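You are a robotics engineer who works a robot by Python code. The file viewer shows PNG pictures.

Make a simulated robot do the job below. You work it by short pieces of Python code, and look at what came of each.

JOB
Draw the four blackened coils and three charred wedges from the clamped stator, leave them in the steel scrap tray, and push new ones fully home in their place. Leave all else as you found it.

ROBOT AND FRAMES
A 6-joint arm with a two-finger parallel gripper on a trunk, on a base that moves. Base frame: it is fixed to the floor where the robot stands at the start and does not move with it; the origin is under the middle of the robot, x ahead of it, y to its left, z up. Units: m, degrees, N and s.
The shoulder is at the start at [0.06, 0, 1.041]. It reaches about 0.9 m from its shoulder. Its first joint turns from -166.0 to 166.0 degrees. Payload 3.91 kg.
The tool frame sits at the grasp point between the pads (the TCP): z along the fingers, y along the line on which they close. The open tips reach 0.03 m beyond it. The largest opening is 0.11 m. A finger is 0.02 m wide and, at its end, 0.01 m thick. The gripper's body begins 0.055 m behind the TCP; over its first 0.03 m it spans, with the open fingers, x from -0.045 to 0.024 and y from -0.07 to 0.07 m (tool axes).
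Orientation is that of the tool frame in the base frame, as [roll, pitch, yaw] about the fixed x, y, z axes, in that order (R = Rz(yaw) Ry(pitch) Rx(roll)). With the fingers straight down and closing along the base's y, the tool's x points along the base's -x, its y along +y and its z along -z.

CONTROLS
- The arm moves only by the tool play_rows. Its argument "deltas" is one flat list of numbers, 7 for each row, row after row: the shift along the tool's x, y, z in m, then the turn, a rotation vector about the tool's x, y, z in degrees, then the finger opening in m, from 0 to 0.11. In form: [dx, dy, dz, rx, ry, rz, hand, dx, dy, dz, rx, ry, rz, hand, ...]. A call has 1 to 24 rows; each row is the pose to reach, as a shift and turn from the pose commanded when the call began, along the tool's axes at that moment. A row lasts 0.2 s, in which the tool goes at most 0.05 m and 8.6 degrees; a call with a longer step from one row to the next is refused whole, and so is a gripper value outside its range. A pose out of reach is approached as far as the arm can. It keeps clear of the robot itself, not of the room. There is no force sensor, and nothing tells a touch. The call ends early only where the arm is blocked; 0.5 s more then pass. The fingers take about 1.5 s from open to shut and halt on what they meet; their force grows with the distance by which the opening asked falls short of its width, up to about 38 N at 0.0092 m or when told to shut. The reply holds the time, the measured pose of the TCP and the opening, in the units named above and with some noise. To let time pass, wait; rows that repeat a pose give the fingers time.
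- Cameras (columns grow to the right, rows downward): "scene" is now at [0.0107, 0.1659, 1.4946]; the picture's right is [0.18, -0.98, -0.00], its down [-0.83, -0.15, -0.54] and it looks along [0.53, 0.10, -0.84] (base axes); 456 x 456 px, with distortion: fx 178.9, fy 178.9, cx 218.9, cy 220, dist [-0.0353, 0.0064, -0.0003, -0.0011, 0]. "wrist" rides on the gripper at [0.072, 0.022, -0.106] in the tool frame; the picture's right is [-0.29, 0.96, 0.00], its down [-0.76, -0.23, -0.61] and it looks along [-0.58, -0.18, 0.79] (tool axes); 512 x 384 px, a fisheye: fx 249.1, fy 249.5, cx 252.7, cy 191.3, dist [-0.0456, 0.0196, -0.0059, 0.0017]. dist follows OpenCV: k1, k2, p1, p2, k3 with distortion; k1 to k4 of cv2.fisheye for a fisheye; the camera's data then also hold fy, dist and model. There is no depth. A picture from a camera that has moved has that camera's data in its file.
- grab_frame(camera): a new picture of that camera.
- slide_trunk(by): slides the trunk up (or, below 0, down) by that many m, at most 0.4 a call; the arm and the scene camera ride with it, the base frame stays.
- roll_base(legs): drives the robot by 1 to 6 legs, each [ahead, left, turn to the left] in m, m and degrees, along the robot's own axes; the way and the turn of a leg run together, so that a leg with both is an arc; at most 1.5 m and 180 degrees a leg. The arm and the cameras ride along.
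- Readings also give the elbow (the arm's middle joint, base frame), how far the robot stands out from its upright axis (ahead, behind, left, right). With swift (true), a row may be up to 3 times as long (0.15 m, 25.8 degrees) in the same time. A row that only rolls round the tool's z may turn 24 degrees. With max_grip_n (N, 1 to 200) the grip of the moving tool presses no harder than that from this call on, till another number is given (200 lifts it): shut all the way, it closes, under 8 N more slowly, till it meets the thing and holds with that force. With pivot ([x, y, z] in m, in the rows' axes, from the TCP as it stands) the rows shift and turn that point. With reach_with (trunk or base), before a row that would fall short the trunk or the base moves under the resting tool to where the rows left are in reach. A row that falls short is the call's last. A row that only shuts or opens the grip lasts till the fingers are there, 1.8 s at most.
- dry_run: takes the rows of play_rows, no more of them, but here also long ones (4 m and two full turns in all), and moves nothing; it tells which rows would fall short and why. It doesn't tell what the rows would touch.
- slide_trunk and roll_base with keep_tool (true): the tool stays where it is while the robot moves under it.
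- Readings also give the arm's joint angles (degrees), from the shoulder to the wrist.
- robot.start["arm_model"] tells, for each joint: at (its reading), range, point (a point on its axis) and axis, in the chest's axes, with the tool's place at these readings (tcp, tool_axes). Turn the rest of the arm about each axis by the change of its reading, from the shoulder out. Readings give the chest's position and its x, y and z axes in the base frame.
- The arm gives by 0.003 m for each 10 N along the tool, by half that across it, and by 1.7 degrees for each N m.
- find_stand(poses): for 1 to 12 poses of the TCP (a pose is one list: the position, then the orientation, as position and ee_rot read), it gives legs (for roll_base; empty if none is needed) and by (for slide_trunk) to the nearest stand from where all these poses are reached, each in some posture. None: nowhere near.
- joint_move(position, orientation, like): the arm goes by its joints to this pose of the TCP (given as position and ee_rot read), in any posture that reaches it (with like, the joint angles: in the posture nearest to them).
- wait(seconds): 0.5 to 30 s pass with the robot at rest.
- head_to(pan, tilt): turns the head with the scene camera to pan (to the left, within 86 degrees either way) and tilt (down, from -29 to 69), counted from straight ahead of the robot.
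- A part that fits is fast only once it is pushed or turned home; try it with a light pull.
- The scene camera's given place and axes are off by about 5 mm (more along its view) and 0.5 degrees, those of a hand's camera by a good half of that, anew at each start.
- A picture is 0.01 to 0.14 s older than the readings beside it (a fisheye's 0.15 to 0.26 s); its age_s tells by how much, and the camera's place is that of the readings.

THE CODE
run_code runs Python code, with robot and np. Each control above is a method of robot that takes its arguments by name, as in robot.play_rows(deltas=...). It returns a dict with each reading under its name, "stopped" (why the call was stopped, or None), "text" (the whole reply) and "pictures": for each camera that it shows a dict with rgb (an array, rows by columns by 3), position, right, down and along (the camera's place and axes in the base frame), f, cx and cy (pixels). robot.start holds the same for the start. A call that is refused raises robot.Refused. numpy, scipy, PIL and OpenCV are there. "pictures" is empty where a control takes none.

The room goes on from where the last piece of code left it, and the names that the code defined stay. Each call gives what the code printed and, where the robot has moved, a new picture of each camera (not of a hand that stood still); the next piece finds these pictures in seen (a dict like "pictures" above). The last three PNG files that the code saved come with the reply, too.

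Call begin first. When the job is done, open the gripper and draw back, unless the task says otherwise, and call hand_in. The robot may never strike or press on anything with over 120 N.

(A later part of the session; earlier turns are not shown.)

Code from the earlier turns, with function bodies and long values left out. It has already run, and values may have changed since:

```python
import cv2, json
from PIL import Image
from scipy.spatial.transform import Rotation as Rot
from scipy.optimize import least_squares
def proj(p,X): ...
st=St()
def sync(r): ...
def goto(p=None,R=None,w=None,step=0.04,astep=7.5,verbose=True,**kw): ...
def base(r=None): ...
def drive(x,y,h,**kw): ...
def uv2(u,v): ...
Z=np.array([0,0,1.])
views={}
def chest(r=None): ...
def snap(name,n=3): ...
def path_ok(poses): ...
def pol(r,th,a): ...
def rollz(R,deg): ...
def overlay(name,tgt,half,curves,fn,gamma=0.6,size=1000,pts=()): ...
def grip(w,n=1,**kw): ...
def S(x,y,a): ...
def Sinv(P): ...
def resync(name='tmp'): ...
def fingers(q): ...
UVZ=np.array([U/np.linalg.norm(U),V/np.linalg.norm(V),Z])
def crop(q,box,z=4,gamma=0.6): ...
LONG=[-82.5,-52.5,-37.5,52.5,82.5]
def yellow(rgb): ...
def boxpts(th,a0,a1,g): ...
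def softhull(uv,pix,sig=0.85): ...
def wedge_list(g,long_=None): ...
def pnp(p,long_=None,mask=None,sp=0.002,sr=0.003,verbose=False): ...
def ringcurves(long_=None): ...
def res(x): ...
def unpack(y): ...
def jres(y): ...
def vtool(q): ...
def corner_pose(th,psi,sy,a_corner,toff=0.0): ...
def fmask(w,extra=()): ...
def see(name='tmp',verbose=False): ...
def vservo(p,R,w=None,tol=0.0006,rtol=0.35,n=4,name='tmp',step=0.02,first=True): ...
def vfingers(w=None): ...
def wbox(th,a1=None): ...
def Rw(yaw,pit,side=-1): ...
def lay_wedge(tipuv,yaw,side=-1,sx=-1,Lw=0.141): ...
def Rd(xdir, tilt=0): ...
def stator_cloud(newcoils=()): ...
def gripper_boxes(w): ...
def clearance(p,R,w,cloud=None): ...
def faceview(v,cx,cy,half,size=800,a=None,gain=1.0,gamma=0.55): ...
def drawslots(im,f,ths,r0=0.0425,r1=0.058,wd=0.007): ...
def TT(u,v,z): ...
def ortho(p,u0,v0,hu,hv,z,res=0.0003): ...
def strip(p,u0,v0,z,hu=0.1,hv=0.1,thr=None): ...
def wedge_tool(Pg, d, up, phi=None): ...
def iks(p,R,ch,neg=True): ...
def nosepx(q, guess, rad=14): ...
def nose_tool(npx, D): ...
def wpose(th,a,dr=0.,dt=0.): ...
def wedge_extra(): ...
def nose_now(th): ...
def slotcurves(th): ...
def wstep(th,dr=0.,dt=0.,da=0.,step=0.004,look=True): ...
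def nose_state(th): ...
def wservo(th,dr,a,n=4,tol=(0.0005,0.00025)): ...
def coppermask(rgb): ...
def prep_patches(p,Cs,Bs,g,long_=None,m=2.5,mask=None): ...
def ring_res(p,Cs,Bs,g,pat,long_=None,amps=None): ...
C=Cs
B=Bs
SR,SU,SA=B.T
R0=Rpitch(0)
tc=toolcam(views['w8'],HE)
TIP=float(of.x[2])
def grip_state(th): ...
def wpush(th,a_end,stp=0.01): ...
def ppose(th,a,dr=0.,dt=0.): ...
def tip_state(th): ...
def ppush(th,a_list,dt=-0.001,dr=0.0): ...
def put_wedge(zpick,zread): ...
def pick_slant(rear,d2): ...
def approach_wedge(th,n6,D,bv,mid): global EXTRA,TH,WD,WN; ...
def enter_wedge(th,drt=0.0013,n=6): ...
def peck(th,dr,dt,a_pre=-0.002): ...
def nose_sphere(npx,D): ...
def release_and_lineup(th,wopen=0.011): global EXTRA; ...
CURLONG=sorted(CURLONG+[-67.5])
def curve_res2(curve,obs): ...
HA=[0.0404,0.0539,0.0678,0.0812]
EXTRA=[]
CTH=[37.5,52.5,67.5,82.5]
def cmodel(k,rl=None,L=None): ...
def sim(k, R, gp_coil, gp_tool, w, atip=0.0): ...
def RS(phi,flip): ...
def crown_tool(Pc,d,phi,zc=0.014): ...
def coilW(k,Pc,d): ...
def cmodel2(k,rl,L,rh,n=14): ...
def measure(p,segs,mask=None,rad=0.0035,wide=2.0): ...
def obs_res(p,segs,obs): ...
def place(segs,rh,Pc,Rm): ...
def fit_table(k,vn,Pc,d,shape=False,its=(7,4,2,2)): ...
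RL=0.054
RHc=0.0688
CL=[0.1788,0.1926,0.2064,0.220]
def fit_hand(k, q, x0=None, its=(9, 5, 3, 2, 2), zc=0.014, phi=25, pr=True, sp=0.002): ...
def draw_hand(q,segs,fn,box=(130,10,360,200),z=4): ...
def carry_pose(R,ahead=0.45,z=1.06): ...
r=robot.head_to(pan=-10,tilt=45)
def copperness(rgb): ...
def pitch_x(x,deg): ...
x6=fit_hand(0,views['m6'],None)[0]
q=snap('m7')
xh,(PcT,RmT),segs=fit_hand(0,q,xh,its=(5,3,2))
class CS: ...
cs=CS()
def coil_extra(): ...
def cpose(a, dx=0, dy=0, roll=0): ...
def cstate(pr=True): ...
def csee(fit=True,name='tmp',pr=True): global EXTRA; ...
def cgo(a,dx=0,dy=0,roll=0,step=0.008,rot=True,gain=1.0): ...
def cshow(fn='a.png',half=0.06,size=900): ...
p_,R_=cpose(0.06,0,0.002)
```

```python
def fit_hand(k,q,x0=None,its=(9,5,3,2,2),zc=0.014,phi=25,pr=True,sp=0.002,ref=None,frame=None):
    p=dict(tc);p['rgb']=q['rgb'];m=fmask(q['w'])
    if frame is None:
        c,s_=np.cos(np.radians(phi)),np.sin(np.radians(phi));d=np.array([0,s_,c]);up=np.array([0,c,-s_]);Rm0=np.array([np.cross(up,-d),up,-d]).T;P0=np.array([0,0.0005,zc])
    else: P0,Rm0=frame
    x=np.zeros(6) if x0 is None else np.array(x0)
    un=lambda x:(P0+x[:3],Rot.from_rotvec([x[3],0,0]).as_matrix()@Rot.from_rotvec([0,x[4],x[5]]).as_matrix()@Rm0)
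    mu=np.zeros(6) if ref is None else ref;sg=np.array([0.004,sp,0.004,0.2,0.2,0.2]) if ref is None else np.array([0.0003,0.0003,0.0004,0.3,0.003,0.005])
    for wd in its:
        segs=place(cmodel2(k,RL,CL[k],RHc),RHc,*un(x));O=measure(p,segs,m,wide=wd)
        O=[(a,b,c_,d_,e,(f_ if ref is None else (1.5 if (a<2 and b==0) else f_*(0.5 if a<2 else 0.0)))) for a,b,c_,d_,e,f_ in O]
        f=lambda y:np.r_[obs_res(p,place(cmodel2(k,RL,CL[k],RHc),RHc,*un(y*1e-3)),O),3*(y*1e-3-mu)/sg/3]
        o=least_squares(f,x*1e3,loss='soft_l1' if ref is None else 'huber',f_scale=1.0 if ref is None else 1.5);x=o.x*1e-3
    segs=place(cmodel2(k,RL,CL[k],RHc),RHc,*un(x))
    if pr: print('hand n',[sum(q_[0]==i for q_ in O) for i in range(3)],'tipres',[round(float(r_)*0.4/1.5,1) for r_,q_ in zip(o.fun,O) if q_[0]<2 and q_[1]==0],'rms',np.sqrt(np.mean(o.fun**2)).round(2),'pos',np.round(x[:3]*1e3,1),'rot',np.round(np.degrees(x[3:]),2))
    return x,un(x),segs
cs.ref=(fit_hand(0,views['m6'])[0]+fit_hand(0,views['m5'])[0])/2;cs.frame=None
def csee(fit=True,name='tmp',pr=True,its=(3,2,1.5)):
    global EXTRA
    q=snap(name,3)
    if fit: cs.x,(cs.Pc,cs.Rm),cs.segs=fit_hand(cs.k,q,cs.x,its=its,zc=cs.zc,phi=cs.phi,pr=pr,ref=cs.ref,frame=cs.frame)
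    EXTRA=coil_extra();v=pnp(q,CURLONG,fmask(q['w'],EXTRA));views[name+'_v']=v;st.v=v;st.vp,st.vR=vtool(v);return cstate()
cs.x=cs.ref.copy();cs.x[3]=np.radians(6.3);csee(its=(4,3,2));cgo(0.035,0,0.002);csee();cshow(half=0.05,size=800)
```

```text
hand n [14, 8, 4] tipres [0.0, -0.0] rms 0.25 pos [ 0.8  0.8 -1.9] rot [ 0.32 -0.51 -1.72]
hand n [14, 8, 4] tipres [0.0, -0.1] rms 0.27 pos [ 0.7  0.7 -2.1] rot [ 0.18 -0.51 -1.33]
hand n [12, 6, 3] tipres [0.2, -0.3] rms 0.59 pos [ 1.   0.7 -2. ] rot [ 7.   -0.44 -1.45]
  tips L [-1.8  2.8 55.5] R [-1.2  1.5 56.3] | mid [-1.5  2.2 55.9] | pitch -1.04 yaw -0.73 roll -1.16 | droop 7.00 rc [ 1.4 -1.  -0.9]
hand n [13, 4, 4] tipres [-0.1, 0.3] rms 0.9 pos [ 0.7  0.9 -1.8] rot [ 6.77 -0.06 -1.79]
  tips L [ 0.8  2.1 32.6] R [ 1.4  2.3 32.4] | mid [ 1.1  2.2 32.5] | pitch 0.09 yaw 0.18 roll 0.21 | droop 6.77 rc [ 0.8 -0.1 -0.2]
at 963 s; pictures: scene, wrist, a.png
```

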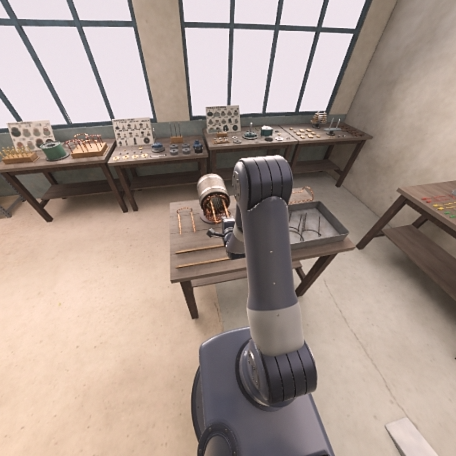

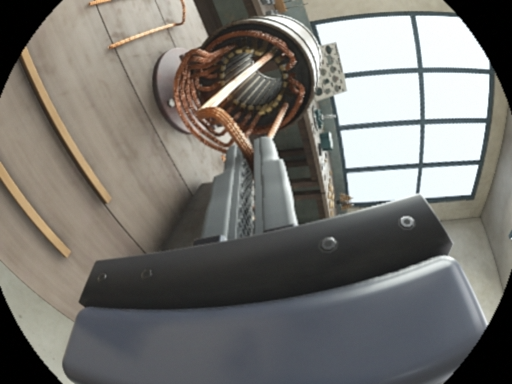

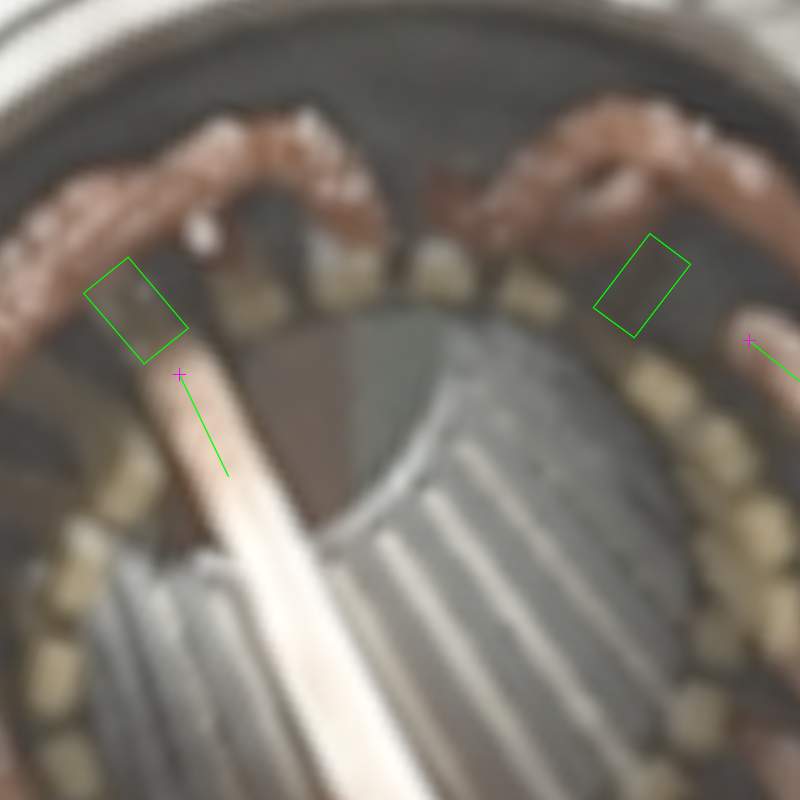

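```python
cgo(0.012,0,0.001,rot=False);csee();cgo(0.002,0,0.0003,rot=False,step=0.005);csee();cshow(half=0.05,size=800)
```

```text
hand n [13, 6, 3] tipres [0.2, -0.2] rms 0.44 pos [ 0.9  0.7 -2. ] rot [ 7.22 -0.41 -1.44]
  tips L [ 1.4  0.2 12.3] R [ 2.   0.1 12.6] | mid [ 1.7  0.1 12.4] | pitch -0.34 yaw -0.23 roll -0.09 | droop 7.22 rc [ 1.9 -0.2 -1.1]
hand n [12, 6, 3] tipres [-0.6] rms 1.15 pos [ 0.7  0.7 -2.3] rot [ 8.36 -1.02 -1.54]
  tips L [ 1.2 -3.5  3.4] R [ 1.9 -3.1  4.3] | mid [ 1.6 -3.3  3.8] | pitch -1.45 yaw -0.78 roll 0.27 | droop 8.36 rc [ 1.6 -0.8 -1. ]
at 966 s; pictures: scene, wrist, a.png
```

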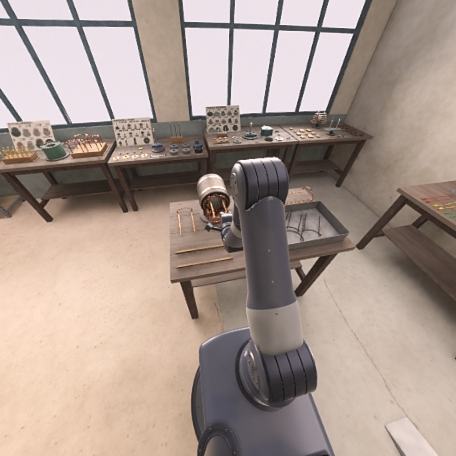

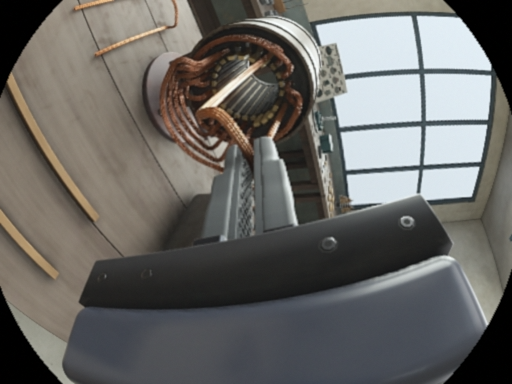

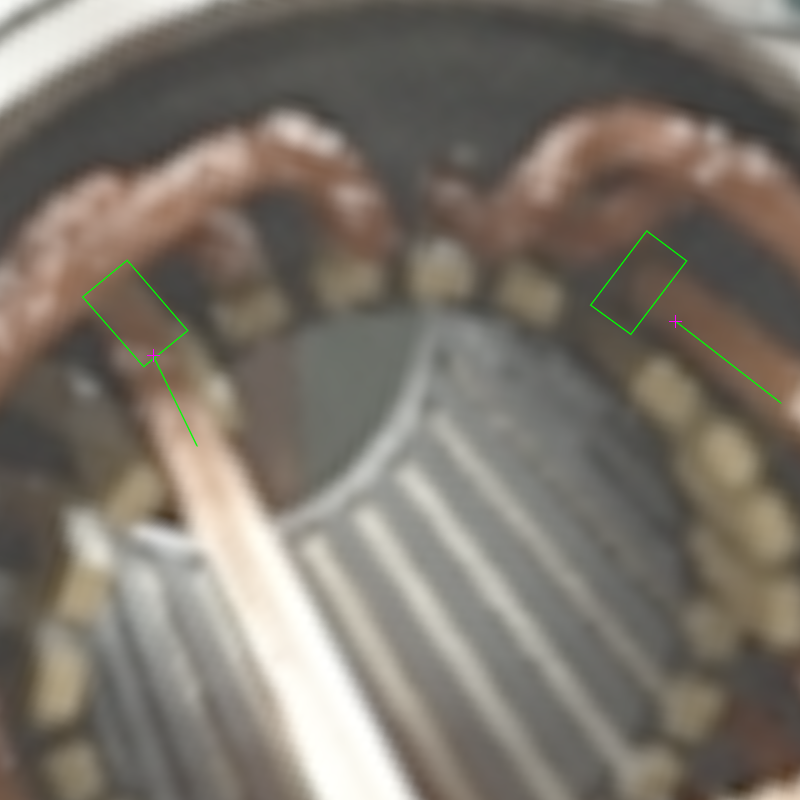

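```python
def set_hand(x):
    cs.x=np.array(x);cs.x,(cs.Pc,cs.Rm),cs.segs=fit_hand(cs.k,views['tmp'],cs.x,its=(),zc=cs.zc,phi=cs.phi,pr=False,ref=cs.ref,frame=cs.frame)
set_hand([0.0009,0.0007,-0.002,*np.radians([7.25,-0.41,-1.44])])
def cmove(dx=0,dy=0,da=0,step=0.003):
    goto(st.p+B@np.array([dx,dy,da]),step=step,verbose=False)
def cpeck(dx,dy,a_pre=-0.0005,depth=0.0063,tol=0.0005):
    m,_=cstate(False)
    for i in range(4):
        e=np.array([dx,dy,a_pre])-m
        if np.hypot(e[0],e[1])<tol and abs(e[2])<0.0012: break
        cmove(*(e*0.85));m,_=csee(False)
    a0=m[2];d=a0+depth+0.0005;cmove(da=-d);m,_=csee(False)
    if m[2]<a0-d+0.0015:
        cmove(da=-0.003);d+=0.003;m,_=csee(False)
        if m[2]<a0-d+0.002: return True
    print('   blocked at a=%.1f'%(m[2]*1e3));cmove(da=d);csee(False);return False
csee(False);ok=cpeck(0,0,0.001);print(ok);cshow(half=0.05,size=700)
```

```text
tips L [-0.7  0.1  2.8] R [-0.1  0.1  3.2] | mid [-0.4  0.1  3. ] | pitch -0.34 yaw -0.29 roll -0.00 | droop 7.25 rc [ 1.6 -0.8 -1. ]
  tips L [0.1 0.3 1.6] R [0.8 0.2 1.9] | mid [0.4 0.3 1.8] | pitch -0.31 yaw -0.27 roll -0.09 | droop 7.25 rc [ 0.7 -0.9  0. ]
  tips L [-0.3  0.3  0.7] R [0.3 0.3 0.9] | mid [-0.   0.3  0.8] | pitch -0.30 yaw -0.21 roll -0.04 | droop 7.25 rc [ 2.4  0.9 -0.6]
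  tips L [-0.8 -1.  -7. ] R [-0.2 -1.1 -7. ] | mid [-0.5 -1.1 -7. ] | pitch -0.35 yaw -0.04 roll -0.03 | droop 7.25 rc [ 0.9 -0.5  0.6]
  tips L [ -1.5  -1.5 -10.2] R [ -0.9  -1.6 -10.2] | mid [ -1.2  -1.6 -10.2] | pitch -0.46 yaw -0.01 roll -0.04 | droop 7.25 rc [ 1.7 -1.2  0.4]
True
at 971 s; pictures: scene, wrist, a.png
```

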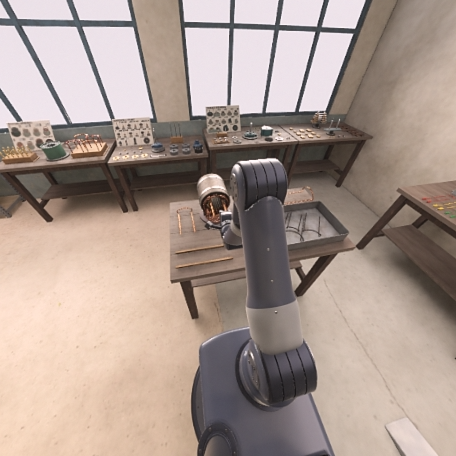

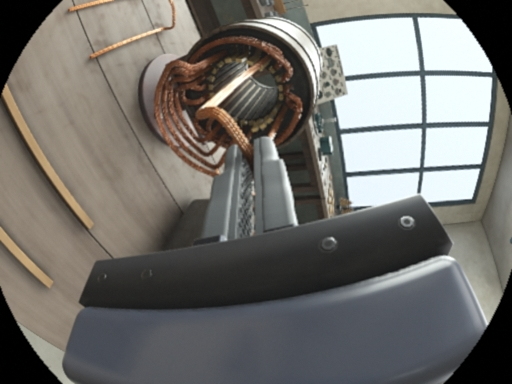

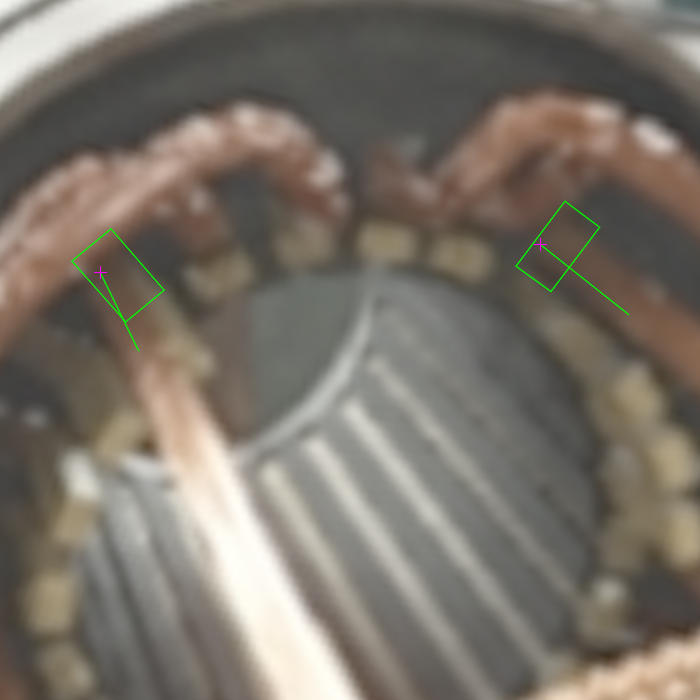

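```python
def crown_state(): return Sinv(st.vp+st.vR@cs.Pc)
def cfeed(a_end,stp=0.015,y0=None):
    y0=RHc-0.0003 if y0 is None else y0
    while True:
        c_=crown_state();rem=c_[2]-a_end
        if rem<0.002: return True
        d=min(stp,rem);cmove(np.clip(-c_[0]*0.6,-.001,.001),np.clip((y0-c_[1])*0.6,-.0012,.0012),-d,0.004)
        q=snap('tmp',3);global EXTRA;EXTRA=coil_extra();st.v=pnp(q,CURLONG,fmask(q['w'],EXTRA));st.vp,st.vR=vtool(st.v)
        c2=crown_state();rc=B.T@(q['rp']-st.p);print('crown',np.round(c2*1e3,1),'lag %.1f'%((c2[2]-c_[2]+d)*1e3),'rc',np.round(rc*1e3,1),q['w'])
        if not st.ok or rc[2]>0.006 or c2[2]-c_[2]+d>0.005: print('RESIST');return False
ok=cfeed(0.053);print(clearance(st.vp,st.vR,0.018))
Image.fromarray(crop(st.v,(80,20,340,260),3,0.7)).save('a.png')
```

```text
crown [ -0.1  68.2 151.9] lag -1.4 rc [ 2.2  0.1 -1.1] 0.0051
crown [  0.6  68.2 137.4] lag 0.5 rc [ 1.  -0.4 -0. ] 0.0051
crown [ -1.2  67.9 123. ] lag 0.6 rc [ 0.3 -0.8  0.2] 0.0054
crown [  0.2  69.1 107.3] lag -0.7 rc [ 1.4 -1.7  0.5] 0.0049
crown [-0.3 69.3 92. ] lag -0.3 rc [ 0.9 -0.7 -2. ] 0.005
crown [ 0.3 70.2 78.3] lag 1.3 rc [ 0.3 -0.2 -0.5] 0.0053
crown [-0.5 69.7 63.9] lag 0.6 rc [-0.4  1.3  1.5] 0.0051
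crown [-0.5 70.1 53.9] lag 0.9 rc [-1.2  1.2  1.6] 0.0051
[ 66  94 125  19  33  12  29]
at 984 s; pictures: scene, wrist, a.png
```

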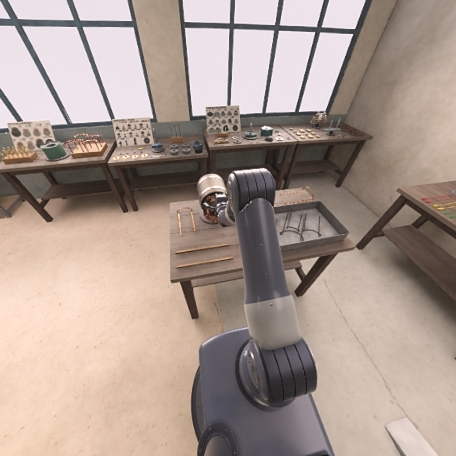

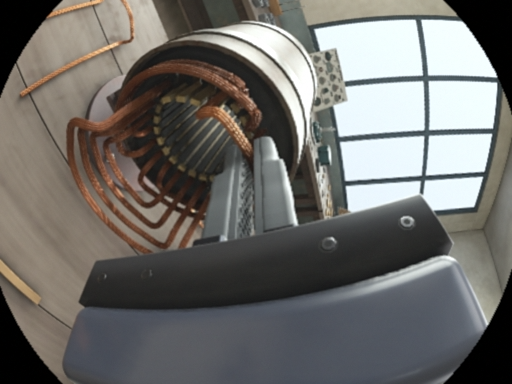

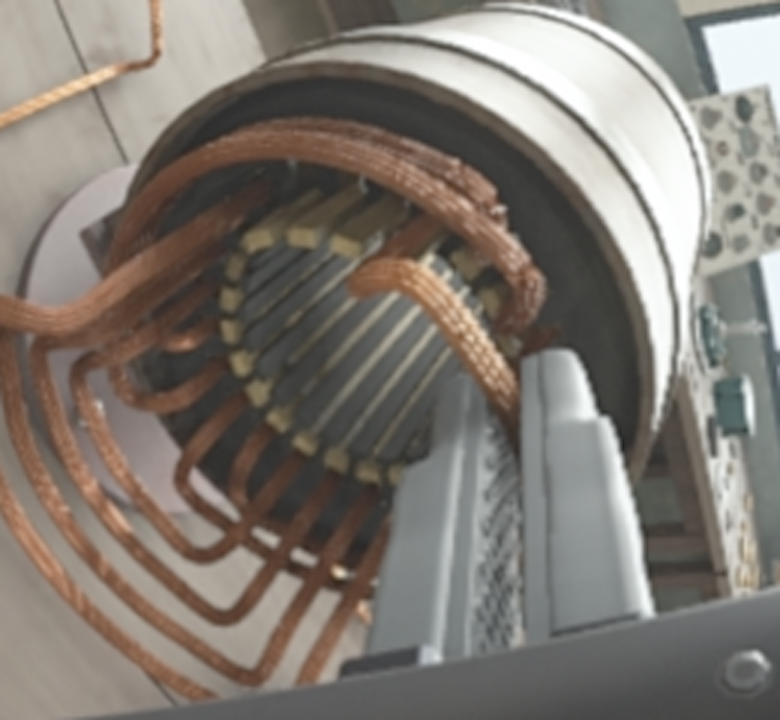

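```python
RP=rollz(R0,-90)
def vlook(name='tmp'):
    q=snap(name,3);st.v=pnp(q,CURLONG,fmask(q['w']));views[name+'_v']=st.v;st.vp,st.vR=vtool(st.v);return st.v
def head_push(k,a_from,over=0.006,y=None):
    global EXTRA
    EXTRA=[];y=RHc-0.001 if y is None else y
    pp=lambda a:S(0,y,a)-RP@np.array([0,0.0005,TIP])
    goto(pp(a_from+0.035),RP,w=0.0,step=0.015,verbose=False);vlook();st.off=st.p-st.vp;st.offR=st.R@st.vR.T
    vservo(pp(a_from+0.012),RP,n=2,tol=0.001,step=0.008)
    tip=lambda:Sinv(st.vp+st.vR@np.array([0,0.0005,TIP]));ac=tip()[2];home=HA[k]+0.003
    for a in list(np.arange(a_from-0.008,home+0.004,-0.012))+[home+0.002,home-0.001,home-0.0035,home-over]:
        t=tip();cmove(np.clip(-0.5*t[0],-.001,.001),np.clip(0.5*(y-t[1]),-.001,.001),a-ac);ac=a;v=vlook();t=tip()
        print('cmd a %.1f'%(a*1e3),'tip',np.round(t*1e3,1),'lag %.1f'%((t[2]-a)*1e3),'rc',np.round(B.T@(v['rp']-st.p)*1e3,1))
        if not st.ok or t[2]-a>0.0065: print('resist');break
    cmove(da=0.05,step=0.008)
def coil_release():
    grip(0.018,2);goto(st.p-st.R[:,2]*0.025,step=0.006,verbose=False);goto(st.p+SA*0.03,step=0.015,verbose=False)
coil_release();head_push(0,0.057)
```

```text
width 0.0183
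  vs err [ 0.   -0.77 -1.49] [-0.1  -0.24  0.17]
  vs err [0.05 0.03 1.  ] [-0.13  0.4   0.11]
cmd a 49.0 tip [ 0.8 66.8 49.1] lag 0.1 rc [ 1.9 -1.6 -0.3]
cmd a 45.4 tip [-0.1 67.5 46.1] lag 0.7 rc [ 1.4 -1.5  1.2]
cmd a 42.4 tip [-0.1 67.5 46. ] lag 3.6 rc [ 1.3 -1.7  4.1]
cmd a 39.9 tip [-0.1 67.6 45.8] lag 5.9 rc [ 1.2 -1.6  6.5]
cmd a 37.4 tip [-0.1 67.6 45.8] lag 8.4 rc [ 1.3 -1.8  9. ]
resist
at 1001 s; pictures: scene, wrist
```

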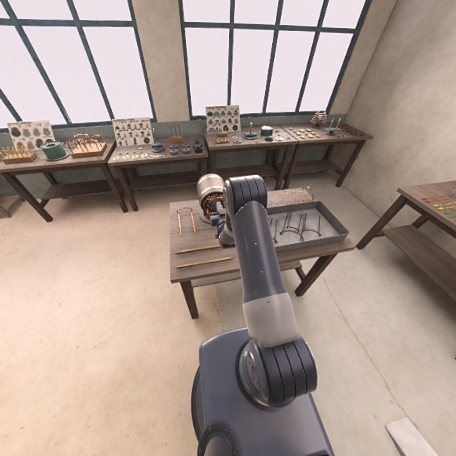

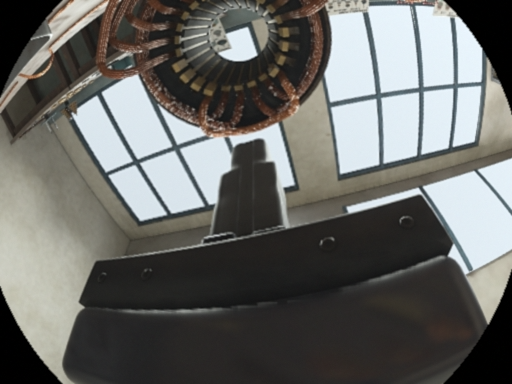

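```python
vo=pnp(views['p0'],LONG,fmask(0.026));po,Ro=vtool(vo);print(Sinv(po))
goto(po+SA*0.03,Ro,w=0.026,verbose=False);EXTRA=[];vlook();st.off=st.p-st.vp;st.offR=st.R@st.vR.T;vn=vservo(po,Ro,n=3,tol=0.0008,step=0.01)
hc=lambda a:np.array([C+B@(p_+[0,0,a]) for p_ in cmodel(0)[20:-20]])
i1,_=overlay(vo,S(0,0.055,0.04),0.05,[hc(0.0415)],None,size=700,gamma=0.5);i2,_=overlay(vn,S(0,0.055,0.04),0.05,[hc(0.0415)],None,size=700,gamma=0.5)
Image.fromarray(np.vstack([i1[180:520],i2[180:520]])).save('a.png')
```

```text
[-0.0001  0.0686  0.0767]
  vs err [ 1.4  -1.9  -0.66] [ 0.27 -0.36  0.37]
  vs err [0.1  0.28 0.91] [ 0.01  0.19 -0.29]
  vs err [-0.27 -0.16 -1.11] [-0.11  0.05 -0.28]
at 1008 s; pictures: scene, wrist, a.png
```

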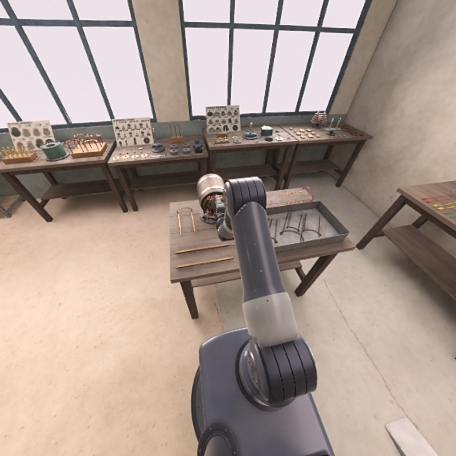

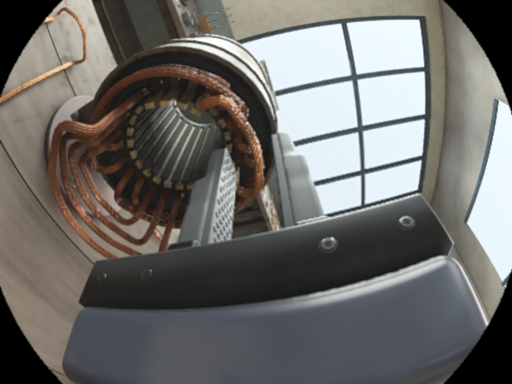

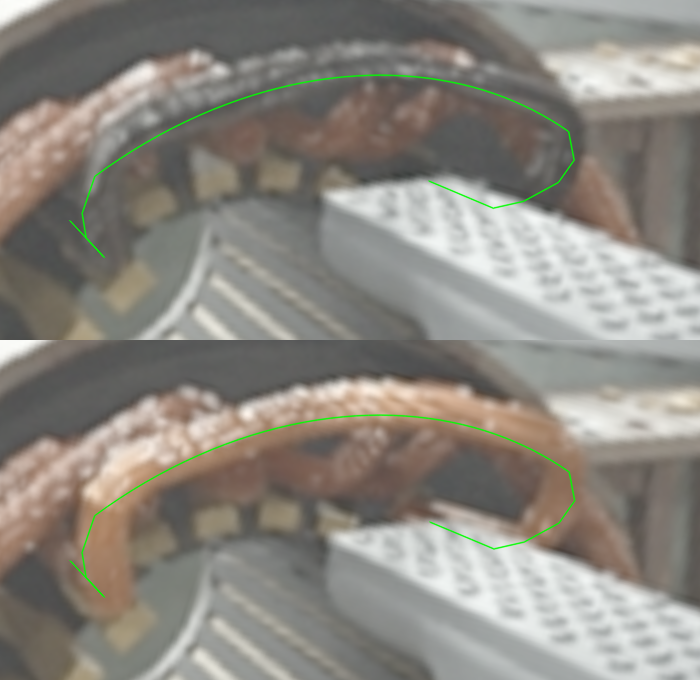

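```python
goto(S(0,0.07,0.16),R0,w=0.11,verbose=False)
ims=[]
for n,cx,ths in(('e0',-0.04,(-37.5,-52.5,-67.5,-82.5)),('e6',0.04,(37.5,52.5,67.5,82.5))):
    v=pnp(views[n],LONG,fmask(0.11));im,f=faceview(v,cx,0.024,0.026,600,gain=2.0,gamma=0.8);drawslots(im,f,ths);ims.append(im)
Image.fromarray(np.hstack(ims)).save('a.png')
```

```text
at 1009 s; pictures: scene, wrist, a.png
```

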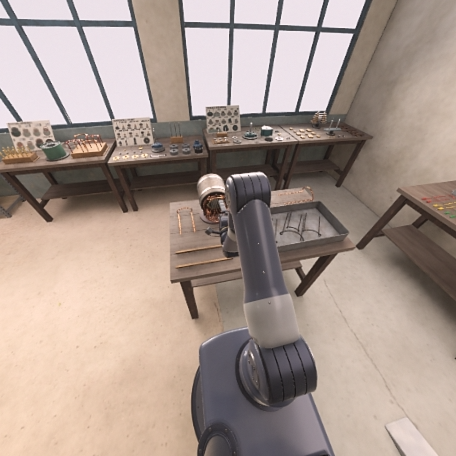

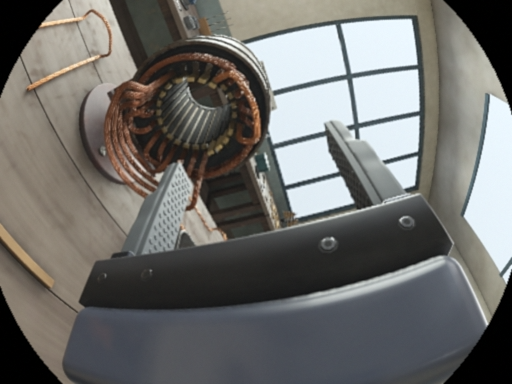

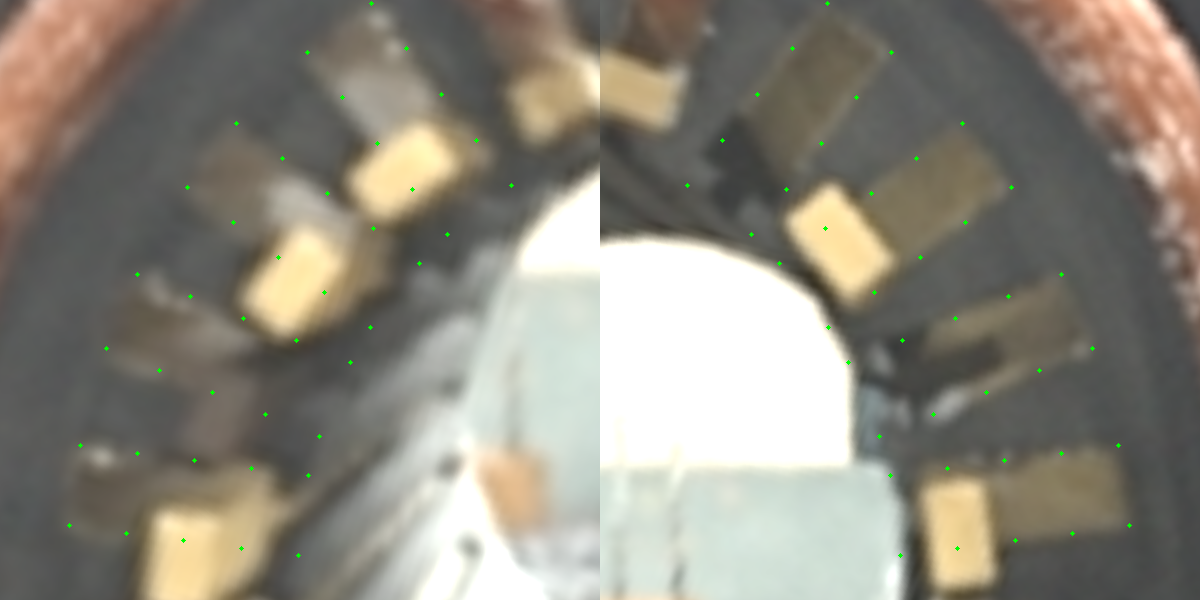

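```python
import inspect
names=['goto','grip','drive','resync','sync','jmove','path_ok','ik','iks','chest','chest_at','base','carry_pose','rel','cmove','Rpitch','Ryp','Rd','rollz','clearance','stator_cloud','snap','cal','vtool','pnp','see','vlook','vservo','overlay','ortho','crop','virt','onz','ringcurves','vfingers','fmask','sim','cmodel','coilW','fit_table','crown_tool','fit_hand','draw_hand','set_hand','csee','cstate','cpose','cgo','cshow','cpeck','cfeed','coil_release','head_push']
print(list(views.keys()))
print(base(), chest())
```

```text
goto (p=None, R=None, w=None, step=0.04, astep=7.5, verbose=True, **kw)
grip (w, n=1, **kw)
drive (x, y, h, **kw)
resync (name='tmp')
sync (r)
jmove (p, R, like=None, pr=False)
path_ok (poses)
ik (p, R, q0, ch=None)
iks (p, R, ch, neg=True)
chest (r=None)
chest_at (x, y, h, z)
base (r=None)
carry_pose (R, ahead=0.45, z=1.06)
rel (dx=0, dy=0, da=0, w=None, step=0.01, name='tmp', R=None, **kw)
cmove (dx=0, dy=0, da=0, step=0.003)
Rpitch (phi, flip=False)
Ryp (yaw, pit, flip=False)
Rd (xdir, tilt=0)
rollz (R, deg)
clearance (p, R, w, cloud=None)
stator_cloud (newcoils=())
snap (name, n=3)
cal (p)
vtool (q)
pnp (p, long_=None, mask=None, sp=0.002, sr=0.003, verbose=False)
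see (name='tmp', verbose=False)
vlook (name='tmp')
vservo (p, R, w=None, tol=0.0006, rtol=0.35, n=4, name='tmp', step=0.02, first=True)
overlay (name, tgt, half, curves, fn, gamma=0.6, size=1000, pts=())
ortho (p, u0, v0, hu, hv, z, res=0.0003)
crop (q, box, z=4, gamma=0.6)
virt (p, target, half=0.12, size=1000, up=(0, 0, 1), gamma=1.0, aspect=1.0)
onz (p, uv, z)
ringcurves (long_=None)
vfingers (w=None)
fmask (w, extra=())
sim (k, R, gp_coil, gp_tool, w, atip=0.0)
coilW (k, Pc, d)
fit_table (k, vn, Pc, d, shape=False, its=(7, 4, 2, 2))
crown_tool (Pc, d, phi, zc=0.014)
fit_hand (k, q, x0=None, its=(9, 5, 3, 2, 2), zc=0.014, phi=25, pr=True, sp=0.002, ref=None, frame=None)
draw_hand (q, segs, fn, box=(130, 10, 360, 200), z=4)
set_hand (x)
csee (fit=True, name='tmp', pr=True, its=(3, 2, 1.5))
cstate (pr=True)
cpose (a, dx=0, dy=0, roll=0)
cgo (a, dx=0, dy=0, roll=0, step=0.008, rot=True, gain=1.0)
cshow (fn='a.png', half=0.06, size=900)
cpeck (dx, dy, a_pre=-0.0005, depth=0.0063, tol=0.0005)
cfeed (a_end, stp=0.015, y0=None)
coil_release ()
head_push (k, a_from, over=0.006, y=None)
['f0', 'f1', 'f2', 'f3', 'g0', 'g1', 'g2', 't0', 't1', 't2', 's0', 'w110', 'w50', 'w8', 'p0', 'p1', 'tmp', 'p2', 'p3', 'p4', 'p5', 'p6', 'p7', 'p8', 'c0', 'c1', 'c2', 'c3', 'e0', 'e1', 'e2', 'e3', 'e4', 'tmp_v', 'w1', 'w1_v', 'e5', 'e5_v', 'k0', 'k1', 'k2', 'e6', 'e6_v', 'k3', 'k4', 'k5', 'k6', 'i0', 'i0_v', 'h1', 'h1_v', 'k7', 'k8', 'k9', 'h2', 'h2_v', 'h3', 'h3_v', 'm0', 'm1', 'm2', 'm3', 'm4', 'm5', 'm6', 'm7']
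[  1.5044  -0.142  163.5   ] (array([ 1.4996, -0.1535,  1.136 ]), array([[-0.9594, -0.2819, -0.0038],
       [ 0.2819, -0.9594, -0.0093],
       [-0.001 , -0.01  ,  0.9999]]))
at 1009 s; pictures: none, as the robot has not moved
```

```python
Image.fromarray(np.clip(views['m2']['rgb'],0,255).astype(np.uint8)).resize((1024,768),Image.BICUBIC).save('a.png')
Image.fromarray(seen['scene']['rgb']).resize((912,912),Image.BICUBIC).save('b.png')
```

```text
at 1009 s; pictures: a.png, b.png
```

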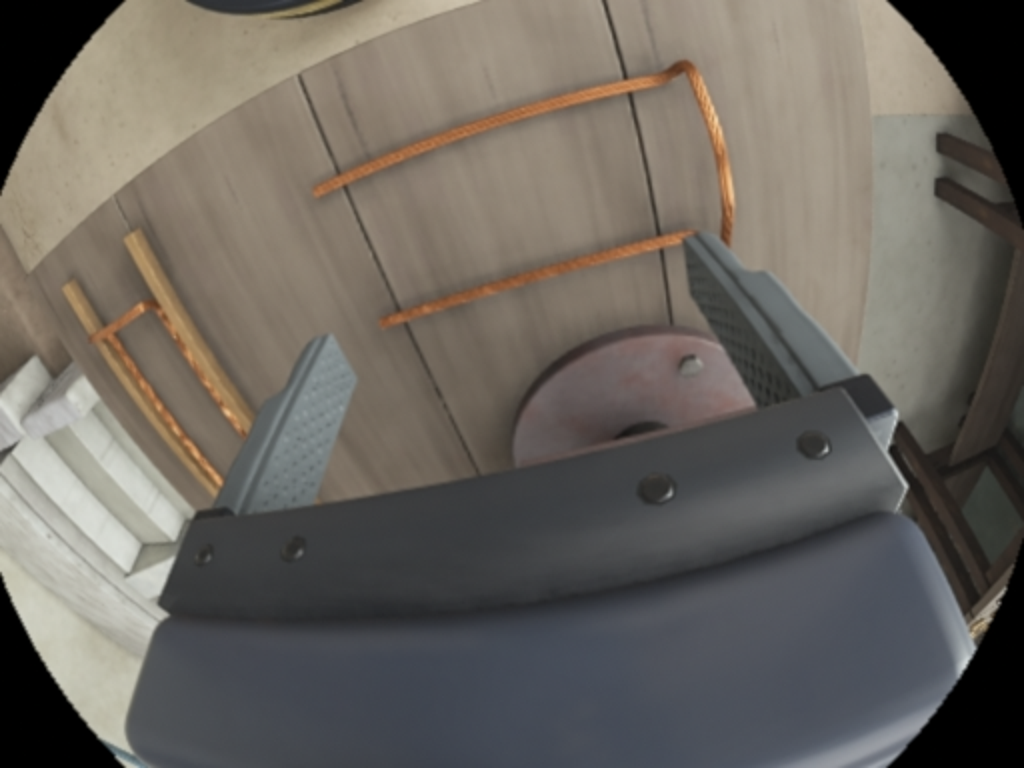

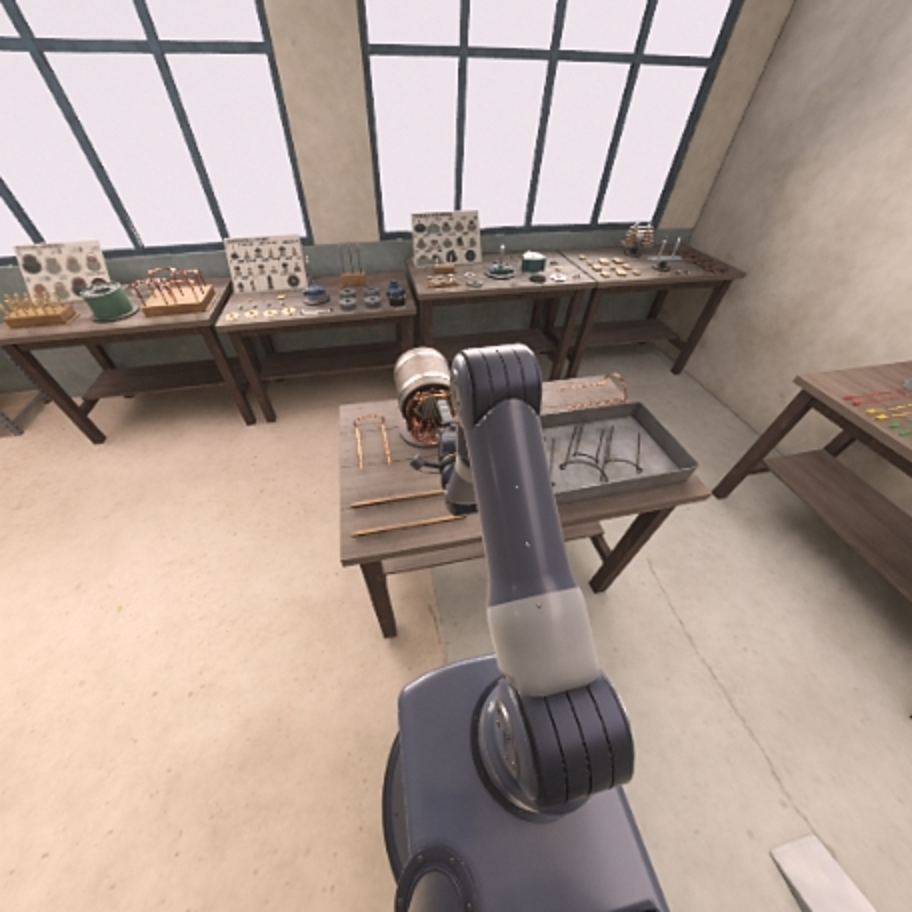

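```python
def gframe(th,phi,psi,flip=False):
    # tool orientation in coil (stator-like) axes
    t=np.radians(th);r=np.array([np.sin(t),np.cos(t),0]);a=np.array([0,0,1.]);c,s_=np.cos(np.radians(phi)),np.sin(np.radians(phi))
    z=-a*c-r*s_;y=-a*s_+r*c
    if flip:y=-y
    R=np.array([np.cross(y,z),y,z]).T
    return R@Rot.from_euler('y',psi,degrees=True).as_matrix()
def boxpts(w):
    return [np.array([[x,y,z] for x in b[0] for y in b[1] for z in b[2]]) for b in gripper_boxes(w)]
MK=fmask(0.005);MK[:2]=1;MK[-2:]=1;DT=cv2.distanceTransform((1-MK).astype(np.uint8),cv2.DIST_L2,3)
def vis(X):
    uv=np.round(proj(tc,X)).astype(int);ok=(uv[:,0]>=0)&(uv[:,0]<512)&(uv[:,1]>=0)&(uv[:,1]<384);o=np.zeros(len(X));o[ok]=DT[uv[ok,1],uv[ok,0]];return o
def evalgrip(k,th,phi,psi,flip=False,zc=0.012):
    R=gframe(th,phi,psi,flip);p=pol(RHc,th,0)-R@np.array([0,0.0005,zc]);yt=RL*np.cos(np.radians(CTH[k]))-0.0032
    cl=[(P@R.T+p)[:,1].min()-yt for P in boxpts(0.016)]
    M=(cmodel(k)-p)@R;tv=vis(M[[0,-1]]);lv=(vis(M[:16])>3).mean(),(vis(M[-16:])>3).mean()
    ring=(np.array([pol(0.05,t,-CL[k]-0.01) for t in range(0,360,10)])-p)@R;rv=(vis(ring)>2).mean()
    cam=p+R@tc['position'];el=np.degrees(np.arctan2(np.hypot(cam[0],cam[1]),cam[2]+CL[k]))
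    return dict(body=min(cl[:3]),fing=min(cl[3:]),tv=tv,lv=lv,rv=rv,el=el,cam=cam)
for k,ths in((1,(0,35)),(2,(50,)),(3,(64,))):
    for th0 in ths:
      for th,flip in((th0,False),(-th0,True),(th0,True),(-th0,False)):
        rows=[]
        for phi in range(0,91,10):
            for psi in range(-70,71,10):
                e=evalgrip(k,th,phi,psi,flip)
                if e['body']>0.003 and e['fing']>0.002 and e['tv'].min()>8 and e['rv']>0.6: rows.append((round(e['el']),phi,psi,round(e['body']*1e3),round(e['fing']*1e3),int(e['tv'].min()),round(min(e['lv']),1),round(e['rv'],2)))
        rows.sort();print(k,th,flip,len(rows));
        for r in rows[:9]: print('    ',[float(x) for x in r])
```

```text
1 0 False 37
     [28.0, 30.0, 10.0, 7.0, 15.0, 41.0, 0.8, 1.0]
     [30.0, 30.0, 0.0, 12.0, 16.0, 39.0, 0.8, 1.0]
     [31.0, 30.0, -10.0, 9.0, 15.0, 15.0, 0.9, 1.0]
     [31.0, 40.0, 30.0, 8.0, 14.0, 30.0, 0.9, 1.0]
     [32.0, 40.0, 10.0, 23.0, 15.0, 57.0, 1.0, 1.0]
     [32.0, 40.0, 20.0, 16.0, 14.0, 53.0, 0.9, 1.0]
     [33.0, 40.0, 0.0, 28.0, 16.0, 34.0, 1.0, 1.0]
     [34.0, 40.0, -10.0, 25.0, 15.0, 12.0, 1.0, 1.0]
     [35.0, 50.0, 20.0, 30.0, 15.0, 50.0, 1.0, 1.0]
1 0 True 51
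     [23.0, 30.0, 0.0, 12.0, 17.0, 16.0, 0.4, 1.0]
     [25.0, 30.0, -10.0, 10.0, 16.0, 42.0, 0.9, 1.0]
     [25.0, 40.0, 10.0, 23.0, 16.0, 13.0, 0.2, 0.83]
     [26.0, 40.0, 0.0, 29.0, 17.0, 28.0, 0.6, 1.0]
     [27.0, 30.0, -20.0, 6.0, 15.0, 28.0, 1.0, 1.0]
     [28.0, 40.0, -10.0, 26.0, 16.0, 48.0, 0.8, 1.0]
     [29.0, 40.0, -20.0, 21.0, 15.0, 43.0, 1.0, 1.0]
     [29.0, 50.0, 10.0, 39.0, 16.0, 28.0, 0.6, 1.0]
     [29.0, 50.0, 20.0, 31.0, 15.0, 13.0, 0.2, 0.83]
1 0 True 51
     [23.0, 30.0, 0.0, 12.0, 17.0, 16.0, 0.4, 1.0]
     [25.0, 30.0, -10.0, 10.0, 16.0, 42.0, 0.9, 1.0]
     [25.0, 40.0, 10.0, 23.0, 16.0, 13.0, 0.2, 0.83]
     [26.0, 40.0, 0.0, 29.0, 17.0, 28.0, 0.6, 1.0]
     [27.0, 30.0, -20.0, 6.0, 15.0, 28.0, 1.0, 1.0]
     [28.0, 40.0, -10.0, 26.0, 16.0, 48.0, 0.8, 1.0]
     [29.0, 40.0, -20.0, 21.0, 15.0, 43.0, 1.0, 1.0]
     [29.0, 50.0, 10.0, 39.0, 16.0, 28.0, 0.6, 1.0]
     [29.0, 50.0, 20.0, 31.0, 15.0, 13.0, 0.2, 0.83]
1 0 False 37
     [28.0, 30.0, 10.0, 7.0, 15.0, 41.0, 0.8, 1.0]
     [30.0, 30.0, 0.0, 12.0, 16.0, 39.0, 0.8, 1.0]
     [31.0, 30.0, -10.0, 9.0, 15.0, 15.0, 0.9, 1.0]
     [31.0, 40.0, 30.0, 8.0, 14.0, 30.0, 0.9, 1.0]
     [32.0, 40.0, 10.0, 23.0, 15.0, 57.0, 1.0, 1.0]
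     [32.0, 40.0, 20.0, 16.0, 14.0, 53.0, 0.9, 1.0]
     [33.0, 40.0, 0.0, 28.0, 16.0, 34.0, 1.0, 1.0]
     [34.0, 40.0, -10.0, 25.0, 15.0, 12.0, 1.0, 1.0]
     [35.0, 50.0, 20.0, 30.0, 15.0, 50.0, 1.0, 1.0]
1 35 False 12
     [36.0, 50.0, 0.0, 6.0, 3.0, 24.0, 1.0, 1.0]
     [39.0, 60.0, 10.0, 7.0, 4.0, 43.0, 1.0, 1.0]
     [40.0, 60.0, 0.0, 20.0, 4.0, 22.0, 1.0, 1.0]
     [43.0, 70.0, 0.0, 33.0, 5.0, 21.0, 1.0, 1.0]
     [43.0, 70.0, 10.0, 20.0, 6.0, 41.0, 1.0, 1.0]
     [43.0, 70.0, 20.0, 6.0, 6.0, 59.0, 1.0, 1.0]
     [46.0, 80.0, 0.0, 45.0, 8.0, 18.0, 1.0, 1.0]
     [46.0, 80.0, 10.0, 31.0, 8.0, 31.0, 1.0, 1.0]
     [47.0, 80.0, 20.0, 18.0, 8.0, 33.0, 1.0, 1.0]
1 -35 True 36
     [28.0, 40.0, -10.0, 3.0, 2.0, 42.0, 1.0, 1.0]
     [29.0, 40.0, -20.0, 13.0, 3.0, 21.0, 1.0, 1.0]
     [30.0, 50.0, -10.0, 18.0, 3.0, 55.0, 1.0, 1.0]
     [30.0, 50.0, 0.0, 6.0, 3.0, 67.0, 1.0, 1.0]
     [31.0, 50.0, -20.0, 28.0, 3.0, 39.0, 1.0, 1.0]
     [32.0, 50.0, -30.0, 37.0, 4.0, 22.0, 1.0, 1.0]
     [33.0, 60.0, -10.0, 32.0, 4.0, 71.0, 1.0, 1.0]
     [33.0, 60.0, 0.0, 20.0, 4.0, 79.0, 1.0, 1.0]
     [33.0, 60.0, 10.0, 7.0, 4.0, 67.0, 1.0, 1.0]
1 35 True 19
     [29.0, 50.0, 10.0, 27.0, 3.0, 13.0, 0.2, 1.0]
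     [30.0, 50.0, 0.0, 7.0, 3.0, 27.0, 0.5, 1.0]
     [32.0, 60.0, 20.0, 49.0, 5.0, 14.0, 0.2, 1.0]
     [33.0, 60.0, 0.0, 21.0, 4.0, 42.0, 0.7, 1.0]
     [33.0, 60.0, 10.0, 41.0, 4.0, 26.0, 0.5, 1.0]
     [36.0, 70.0, -10.0, 10.0, 6.0, 67.0, 0.9, 1.0]
     [36.0, 70.0, 0.0, 34.0, 6.0, 53.0, 0.8, 1.0]
     [36.0, 70.0, 10.0, 54.0, 6.0, 40.0, 0.6, 1.0]
     [36.0, 70.0, 20.0, 62.0, 7.0, 27.0, 0.5, 1.0]
1 -35 False 26
     [31.0, 40.0, 30.0, 27.0, 2.0, 23.0, 0.6, 1.0]
     [35.0, 50.0, 20.0, 34.0, 3.0, 46.0, 0.8, 1.0]
     [35.0, 50.0, 30.0, 41.0, 4.0, 22.0, 0.8, 1.0]
     [36.0, 50.0, 0.0, 18.0, 3.0, 54.0, 0.9, 1.0]
     [36.0, 50.0, 10.0, 27.0, 3.0, 65.0, 0.9, 1.0]
     [37.0, 50.0, -10.0, 8.0, 3.0, 35.0, 1.0, 1.0]
     [39.0, 60.0, 10.0, 41.0, 4.0, 64.0, 1.0, 1.0]
     [39.0, 60.0, 20.0, 49.0, 5.0, 42.0, 1.0, 1.0]
     [39.0, 60.0, 30.0, 55.0, 6.0, 19.0, 1.0, 1.0]
2 50 False 6
     [38.0, 60.0, 0.0, 7.0, 6.0, 26.0, 1.0, 1.0]
     [41.0, 70.0, 0.0, 17.0, 7.0, 25.0, 1.0, 1.0]
     [41.0, 70.0, 10.0, 4.0, 8.0, 46.0, 1.0, 1.0]
     [44.0, 80.0, -10.0, 41.0, 8.0, 8.0, 1.0, 0.78]
     [44.0, 80.0, 0.0, 27.0, 9.0, 24.0, 1.0, 1.0]
     [44.0, 80.0, 10.0, 13.0, 10.0, 25.0, 1.0, 1.0]
2 -50 True 28
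     [28.0, 40.0, -20.0, 10.0, 3.0, 15.0, 1.0, 1.0]
     [29.0, 50.0, -10.0, 9.0, 4.0, 50.0, 1.0, 1.0]
     [30.0, 50.0, -20.0, 22.0, 4.0, 31.0, 1.0, 1.0]
     [31.0, 50.0, -30.0, 34.0, 4.0, 12.0, 0.8, 1.0]
     [32.0, 60.0, -20.0, 33.0, 5.0, 49.0, 1.0, 1.0]
     [32.0, 60.0, -10.0, 20.0, 5.0, 65.0, 1.0, 1.0]
     [32.0, 60.0, 0.0, 7.0, 6.0, 83.0, 1.0, 1.0]
     [33.0, 60.0, -40.0, 56.0, 7.0, 12.0, 0.7, 1.0]
     [33.0, 60.0, -30.0, 45.0, 6.0, 34.0, 1.0, 1.0]
2 50 True 12
     [31.0, 60.0, 10.0, 15.0, 5.0, 29.0, 0.5, 1.0]
     [31.0, 60.0, 20.0, 38.0, 5.0, 10.0, 0.3, 1.0]
     [35.0, 70.0, 10.0, 25.0, 7.0, 42.0, 0.7, 1.0]
     [35.0, 70.0, 20.0, 49.0, 7.0, 30.0, 0.4, 1.0]
     [35.0, 70.0, 30.0, 64.0, 7.0, 18.0, 0.4, 1.0]
     [38.0, 80.0, 0.0, 9.0, 9.0, 63.0, 1.0, 1.0]
     [38.0, 80.0, 10.0, 34.0, 8.0, 47.0, 0.9, 1.0]
     [39.0, 80.0, 20.0, 58.0, 9.0, 30.0, 0.7, 1.0]
     [39.0, 80.0, 30.0, 73.0, 9.0, 13.0, 0.6, 1.0]
2 -50 False 22
     [30.0, 40.0, 20.0, 22.0, 3.0, 26.0, 0.6, 1.0]
     [30.0, 40.0, 30.0, 31.0, 3.0, 23.0, 0.4, 1.0]
     [31.0, 40.0, 10.0, 11.0, 3.0, 35.0, 0.6, 1.0]
     [34.0, 50.0, 10.0, 21.0, 4.0, 61.0, 0.8, 1.0]
     [34.0, 50.0, 20.0, 33.0, 4.0, 52.0, 0.7, 1.0]
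     [34.0, 50.0, 30.0, 42.0, 4.0, 29.0, 0.7, 1.0]
     [38.0, 60.0, 0.0, 5.0, 6.0, 48.0, 1.0, 1.0]
     [38.0, 60.0, 10.0, 29.0, 5.0, 58.0, 1.0, 1.0]
     [38.0, 60.0, 20.0, 44.0, 5.0, 52.0, 0.9, 1.0]
3 64 False 4
     [37.0, 60.0, -10.0, 10.0, 7.0, 14.0, 1.0, 0.92]
     [40.0, 70.0, -10.0, 17.0, 8.0, 15.0, 1.0, 1.0]
     [42.0, 80.0, -10.0, 23.0, 9.0, 14.0, 1.0, 0.69]
     [42.0, 80.0, 0.0, 9.0, 10.0, 17.0, 1.0, 0.81]
3 -64 True 22
     [27.0, 40.0, -20.0, 8.0, 5.0, 20.0, 1.0, 1.0]
     [29.0, 50.0, -20.0, 16.0, 6.0, 34.0, 1.0, 1.0]
     [30.0, 50.0, -30.0, 29.0, 5.0, 14.0, 1.0, 1.0]
     [31.0, 60.0, -20.0, 23.0, 6.0, 52.0, 1.0, 1.0]
     [31.0, 60.0, -10.0, 10.0, 7.0, 71.0, 1.0, 1.0]
     [32.0, 60.0, -40.0, 49.0, 7.0, 19.0, 0.7, 1.0]
     [32.0, 60.0, -30.0, 37.0, 6.0, 35.0, 1.0, 1.0]
     [33.0, 70.0, -40.0, 57.0, 8.0, 21.0, 1.0, 1.0]
     [33.0, 70.0, -30.0, 44.0, 7.0, 42.0, 1.0, 1.0]
3 64 True 11
     [30.0, 60.0, 20.0, 12.0, 6.0, 21.0, 0.4, 1.0]
     [34.0, 70.0, 20.0, 19.0, 7.0, 37.0, 0.6, 1.0]
     [34.0, 70.0, 30.0, 44.0, 7.0, 24.0, 0.4, 1.0]
     [34.0, 70.0, 40.0, 66.0, 8.0, 11.0, 0.2, 0.81]
     [37.0, 80.0, 20.0, 26.0, 9.0, 47.0, 0.9, 1.0]
     [37.0, 80.0, 30.0, 50.0, 9.0, 28.0, 0.7, 1.0]
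     [37.0, 80.0, 40.0, 72.0, 9.0, 9.0, 0.6, 0.78]
     [40.0, 90.0, 10.0, 5.0, 11.0, 41.0, 1.0, 1.0]
     [40.0, 90.0, 20.0, 30.0, 10.0, 38.0, 1.0, 1.0]
3 -64 False 18
     [29.0, 40.0, 20.0, 8.0, 5.0, 27.0, 0.4, 1.0]
     [29.0, 40.0, 30.0, 31.0, 4.0, 18.0, 0.3, 1.0]
     [29.0, 40.0, 40.0, 44.0, 4.0, 17.0, 0.2, 1.0]
     [33.0, 50.0, 20.0, 15.0, 5.0, 51.0, 0.8, 1.0]
     [33.0, 50.0, 30.0, 39.0, 5.0, 43.0, 0.6, 1.0]
     [33.0, 50.0, 40.0, 51.0, 5.0, 17.0, 0.6, 1.0]
     [36.0, 60.0, 20.0, 21.0, 6.0, 63.0, 0.9, 1.0]
     [36.0, 60.0, 30.0, 46.0, 6.0, 43.0, 0.9, 1.0]
     [36.0, 60.0, 40.0, 58.0, 6.0, 18.0, 0.9, 1.0]
at 1009 s; pictures: none, as the robot has not moved
```

```python
def prev(k,th,phi,psi,flip,zc=0.012):
    im=sim(k,gframe(th,phi,psi,flip),pol(RHc,th,0),[0,0.0005,zc],0.005,0.012);e=evalgrip(k,th,phi,psi,flip)
    cv2.putText(im,'k%d th%d phi%d psi%d f%d b%d cam%s'%(k,th,phi,psi,flip,e['body']*1e3,np.round(e['cam']*1e3).astype(int)),(5,370),0,0.5,(255,255,255),1);return im
L=[(1,0,33,0,False),(1,0,33,10,False),(1,30,50,0,False),(2,50,60,10,True),(2,50,70,10,True),(2,50,60,0,False),(3,64,60,5,True),(3,64,75,15,True),(3,64,30,5,False)]
ims=[prev(*l) for l in L]
Image.fromarray(np.vstack([np.hstack(ims[i:i+3]) for i in(0,3,6)])).save('a.png')
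```

```text
at 1009 s; pictures: a.png
```

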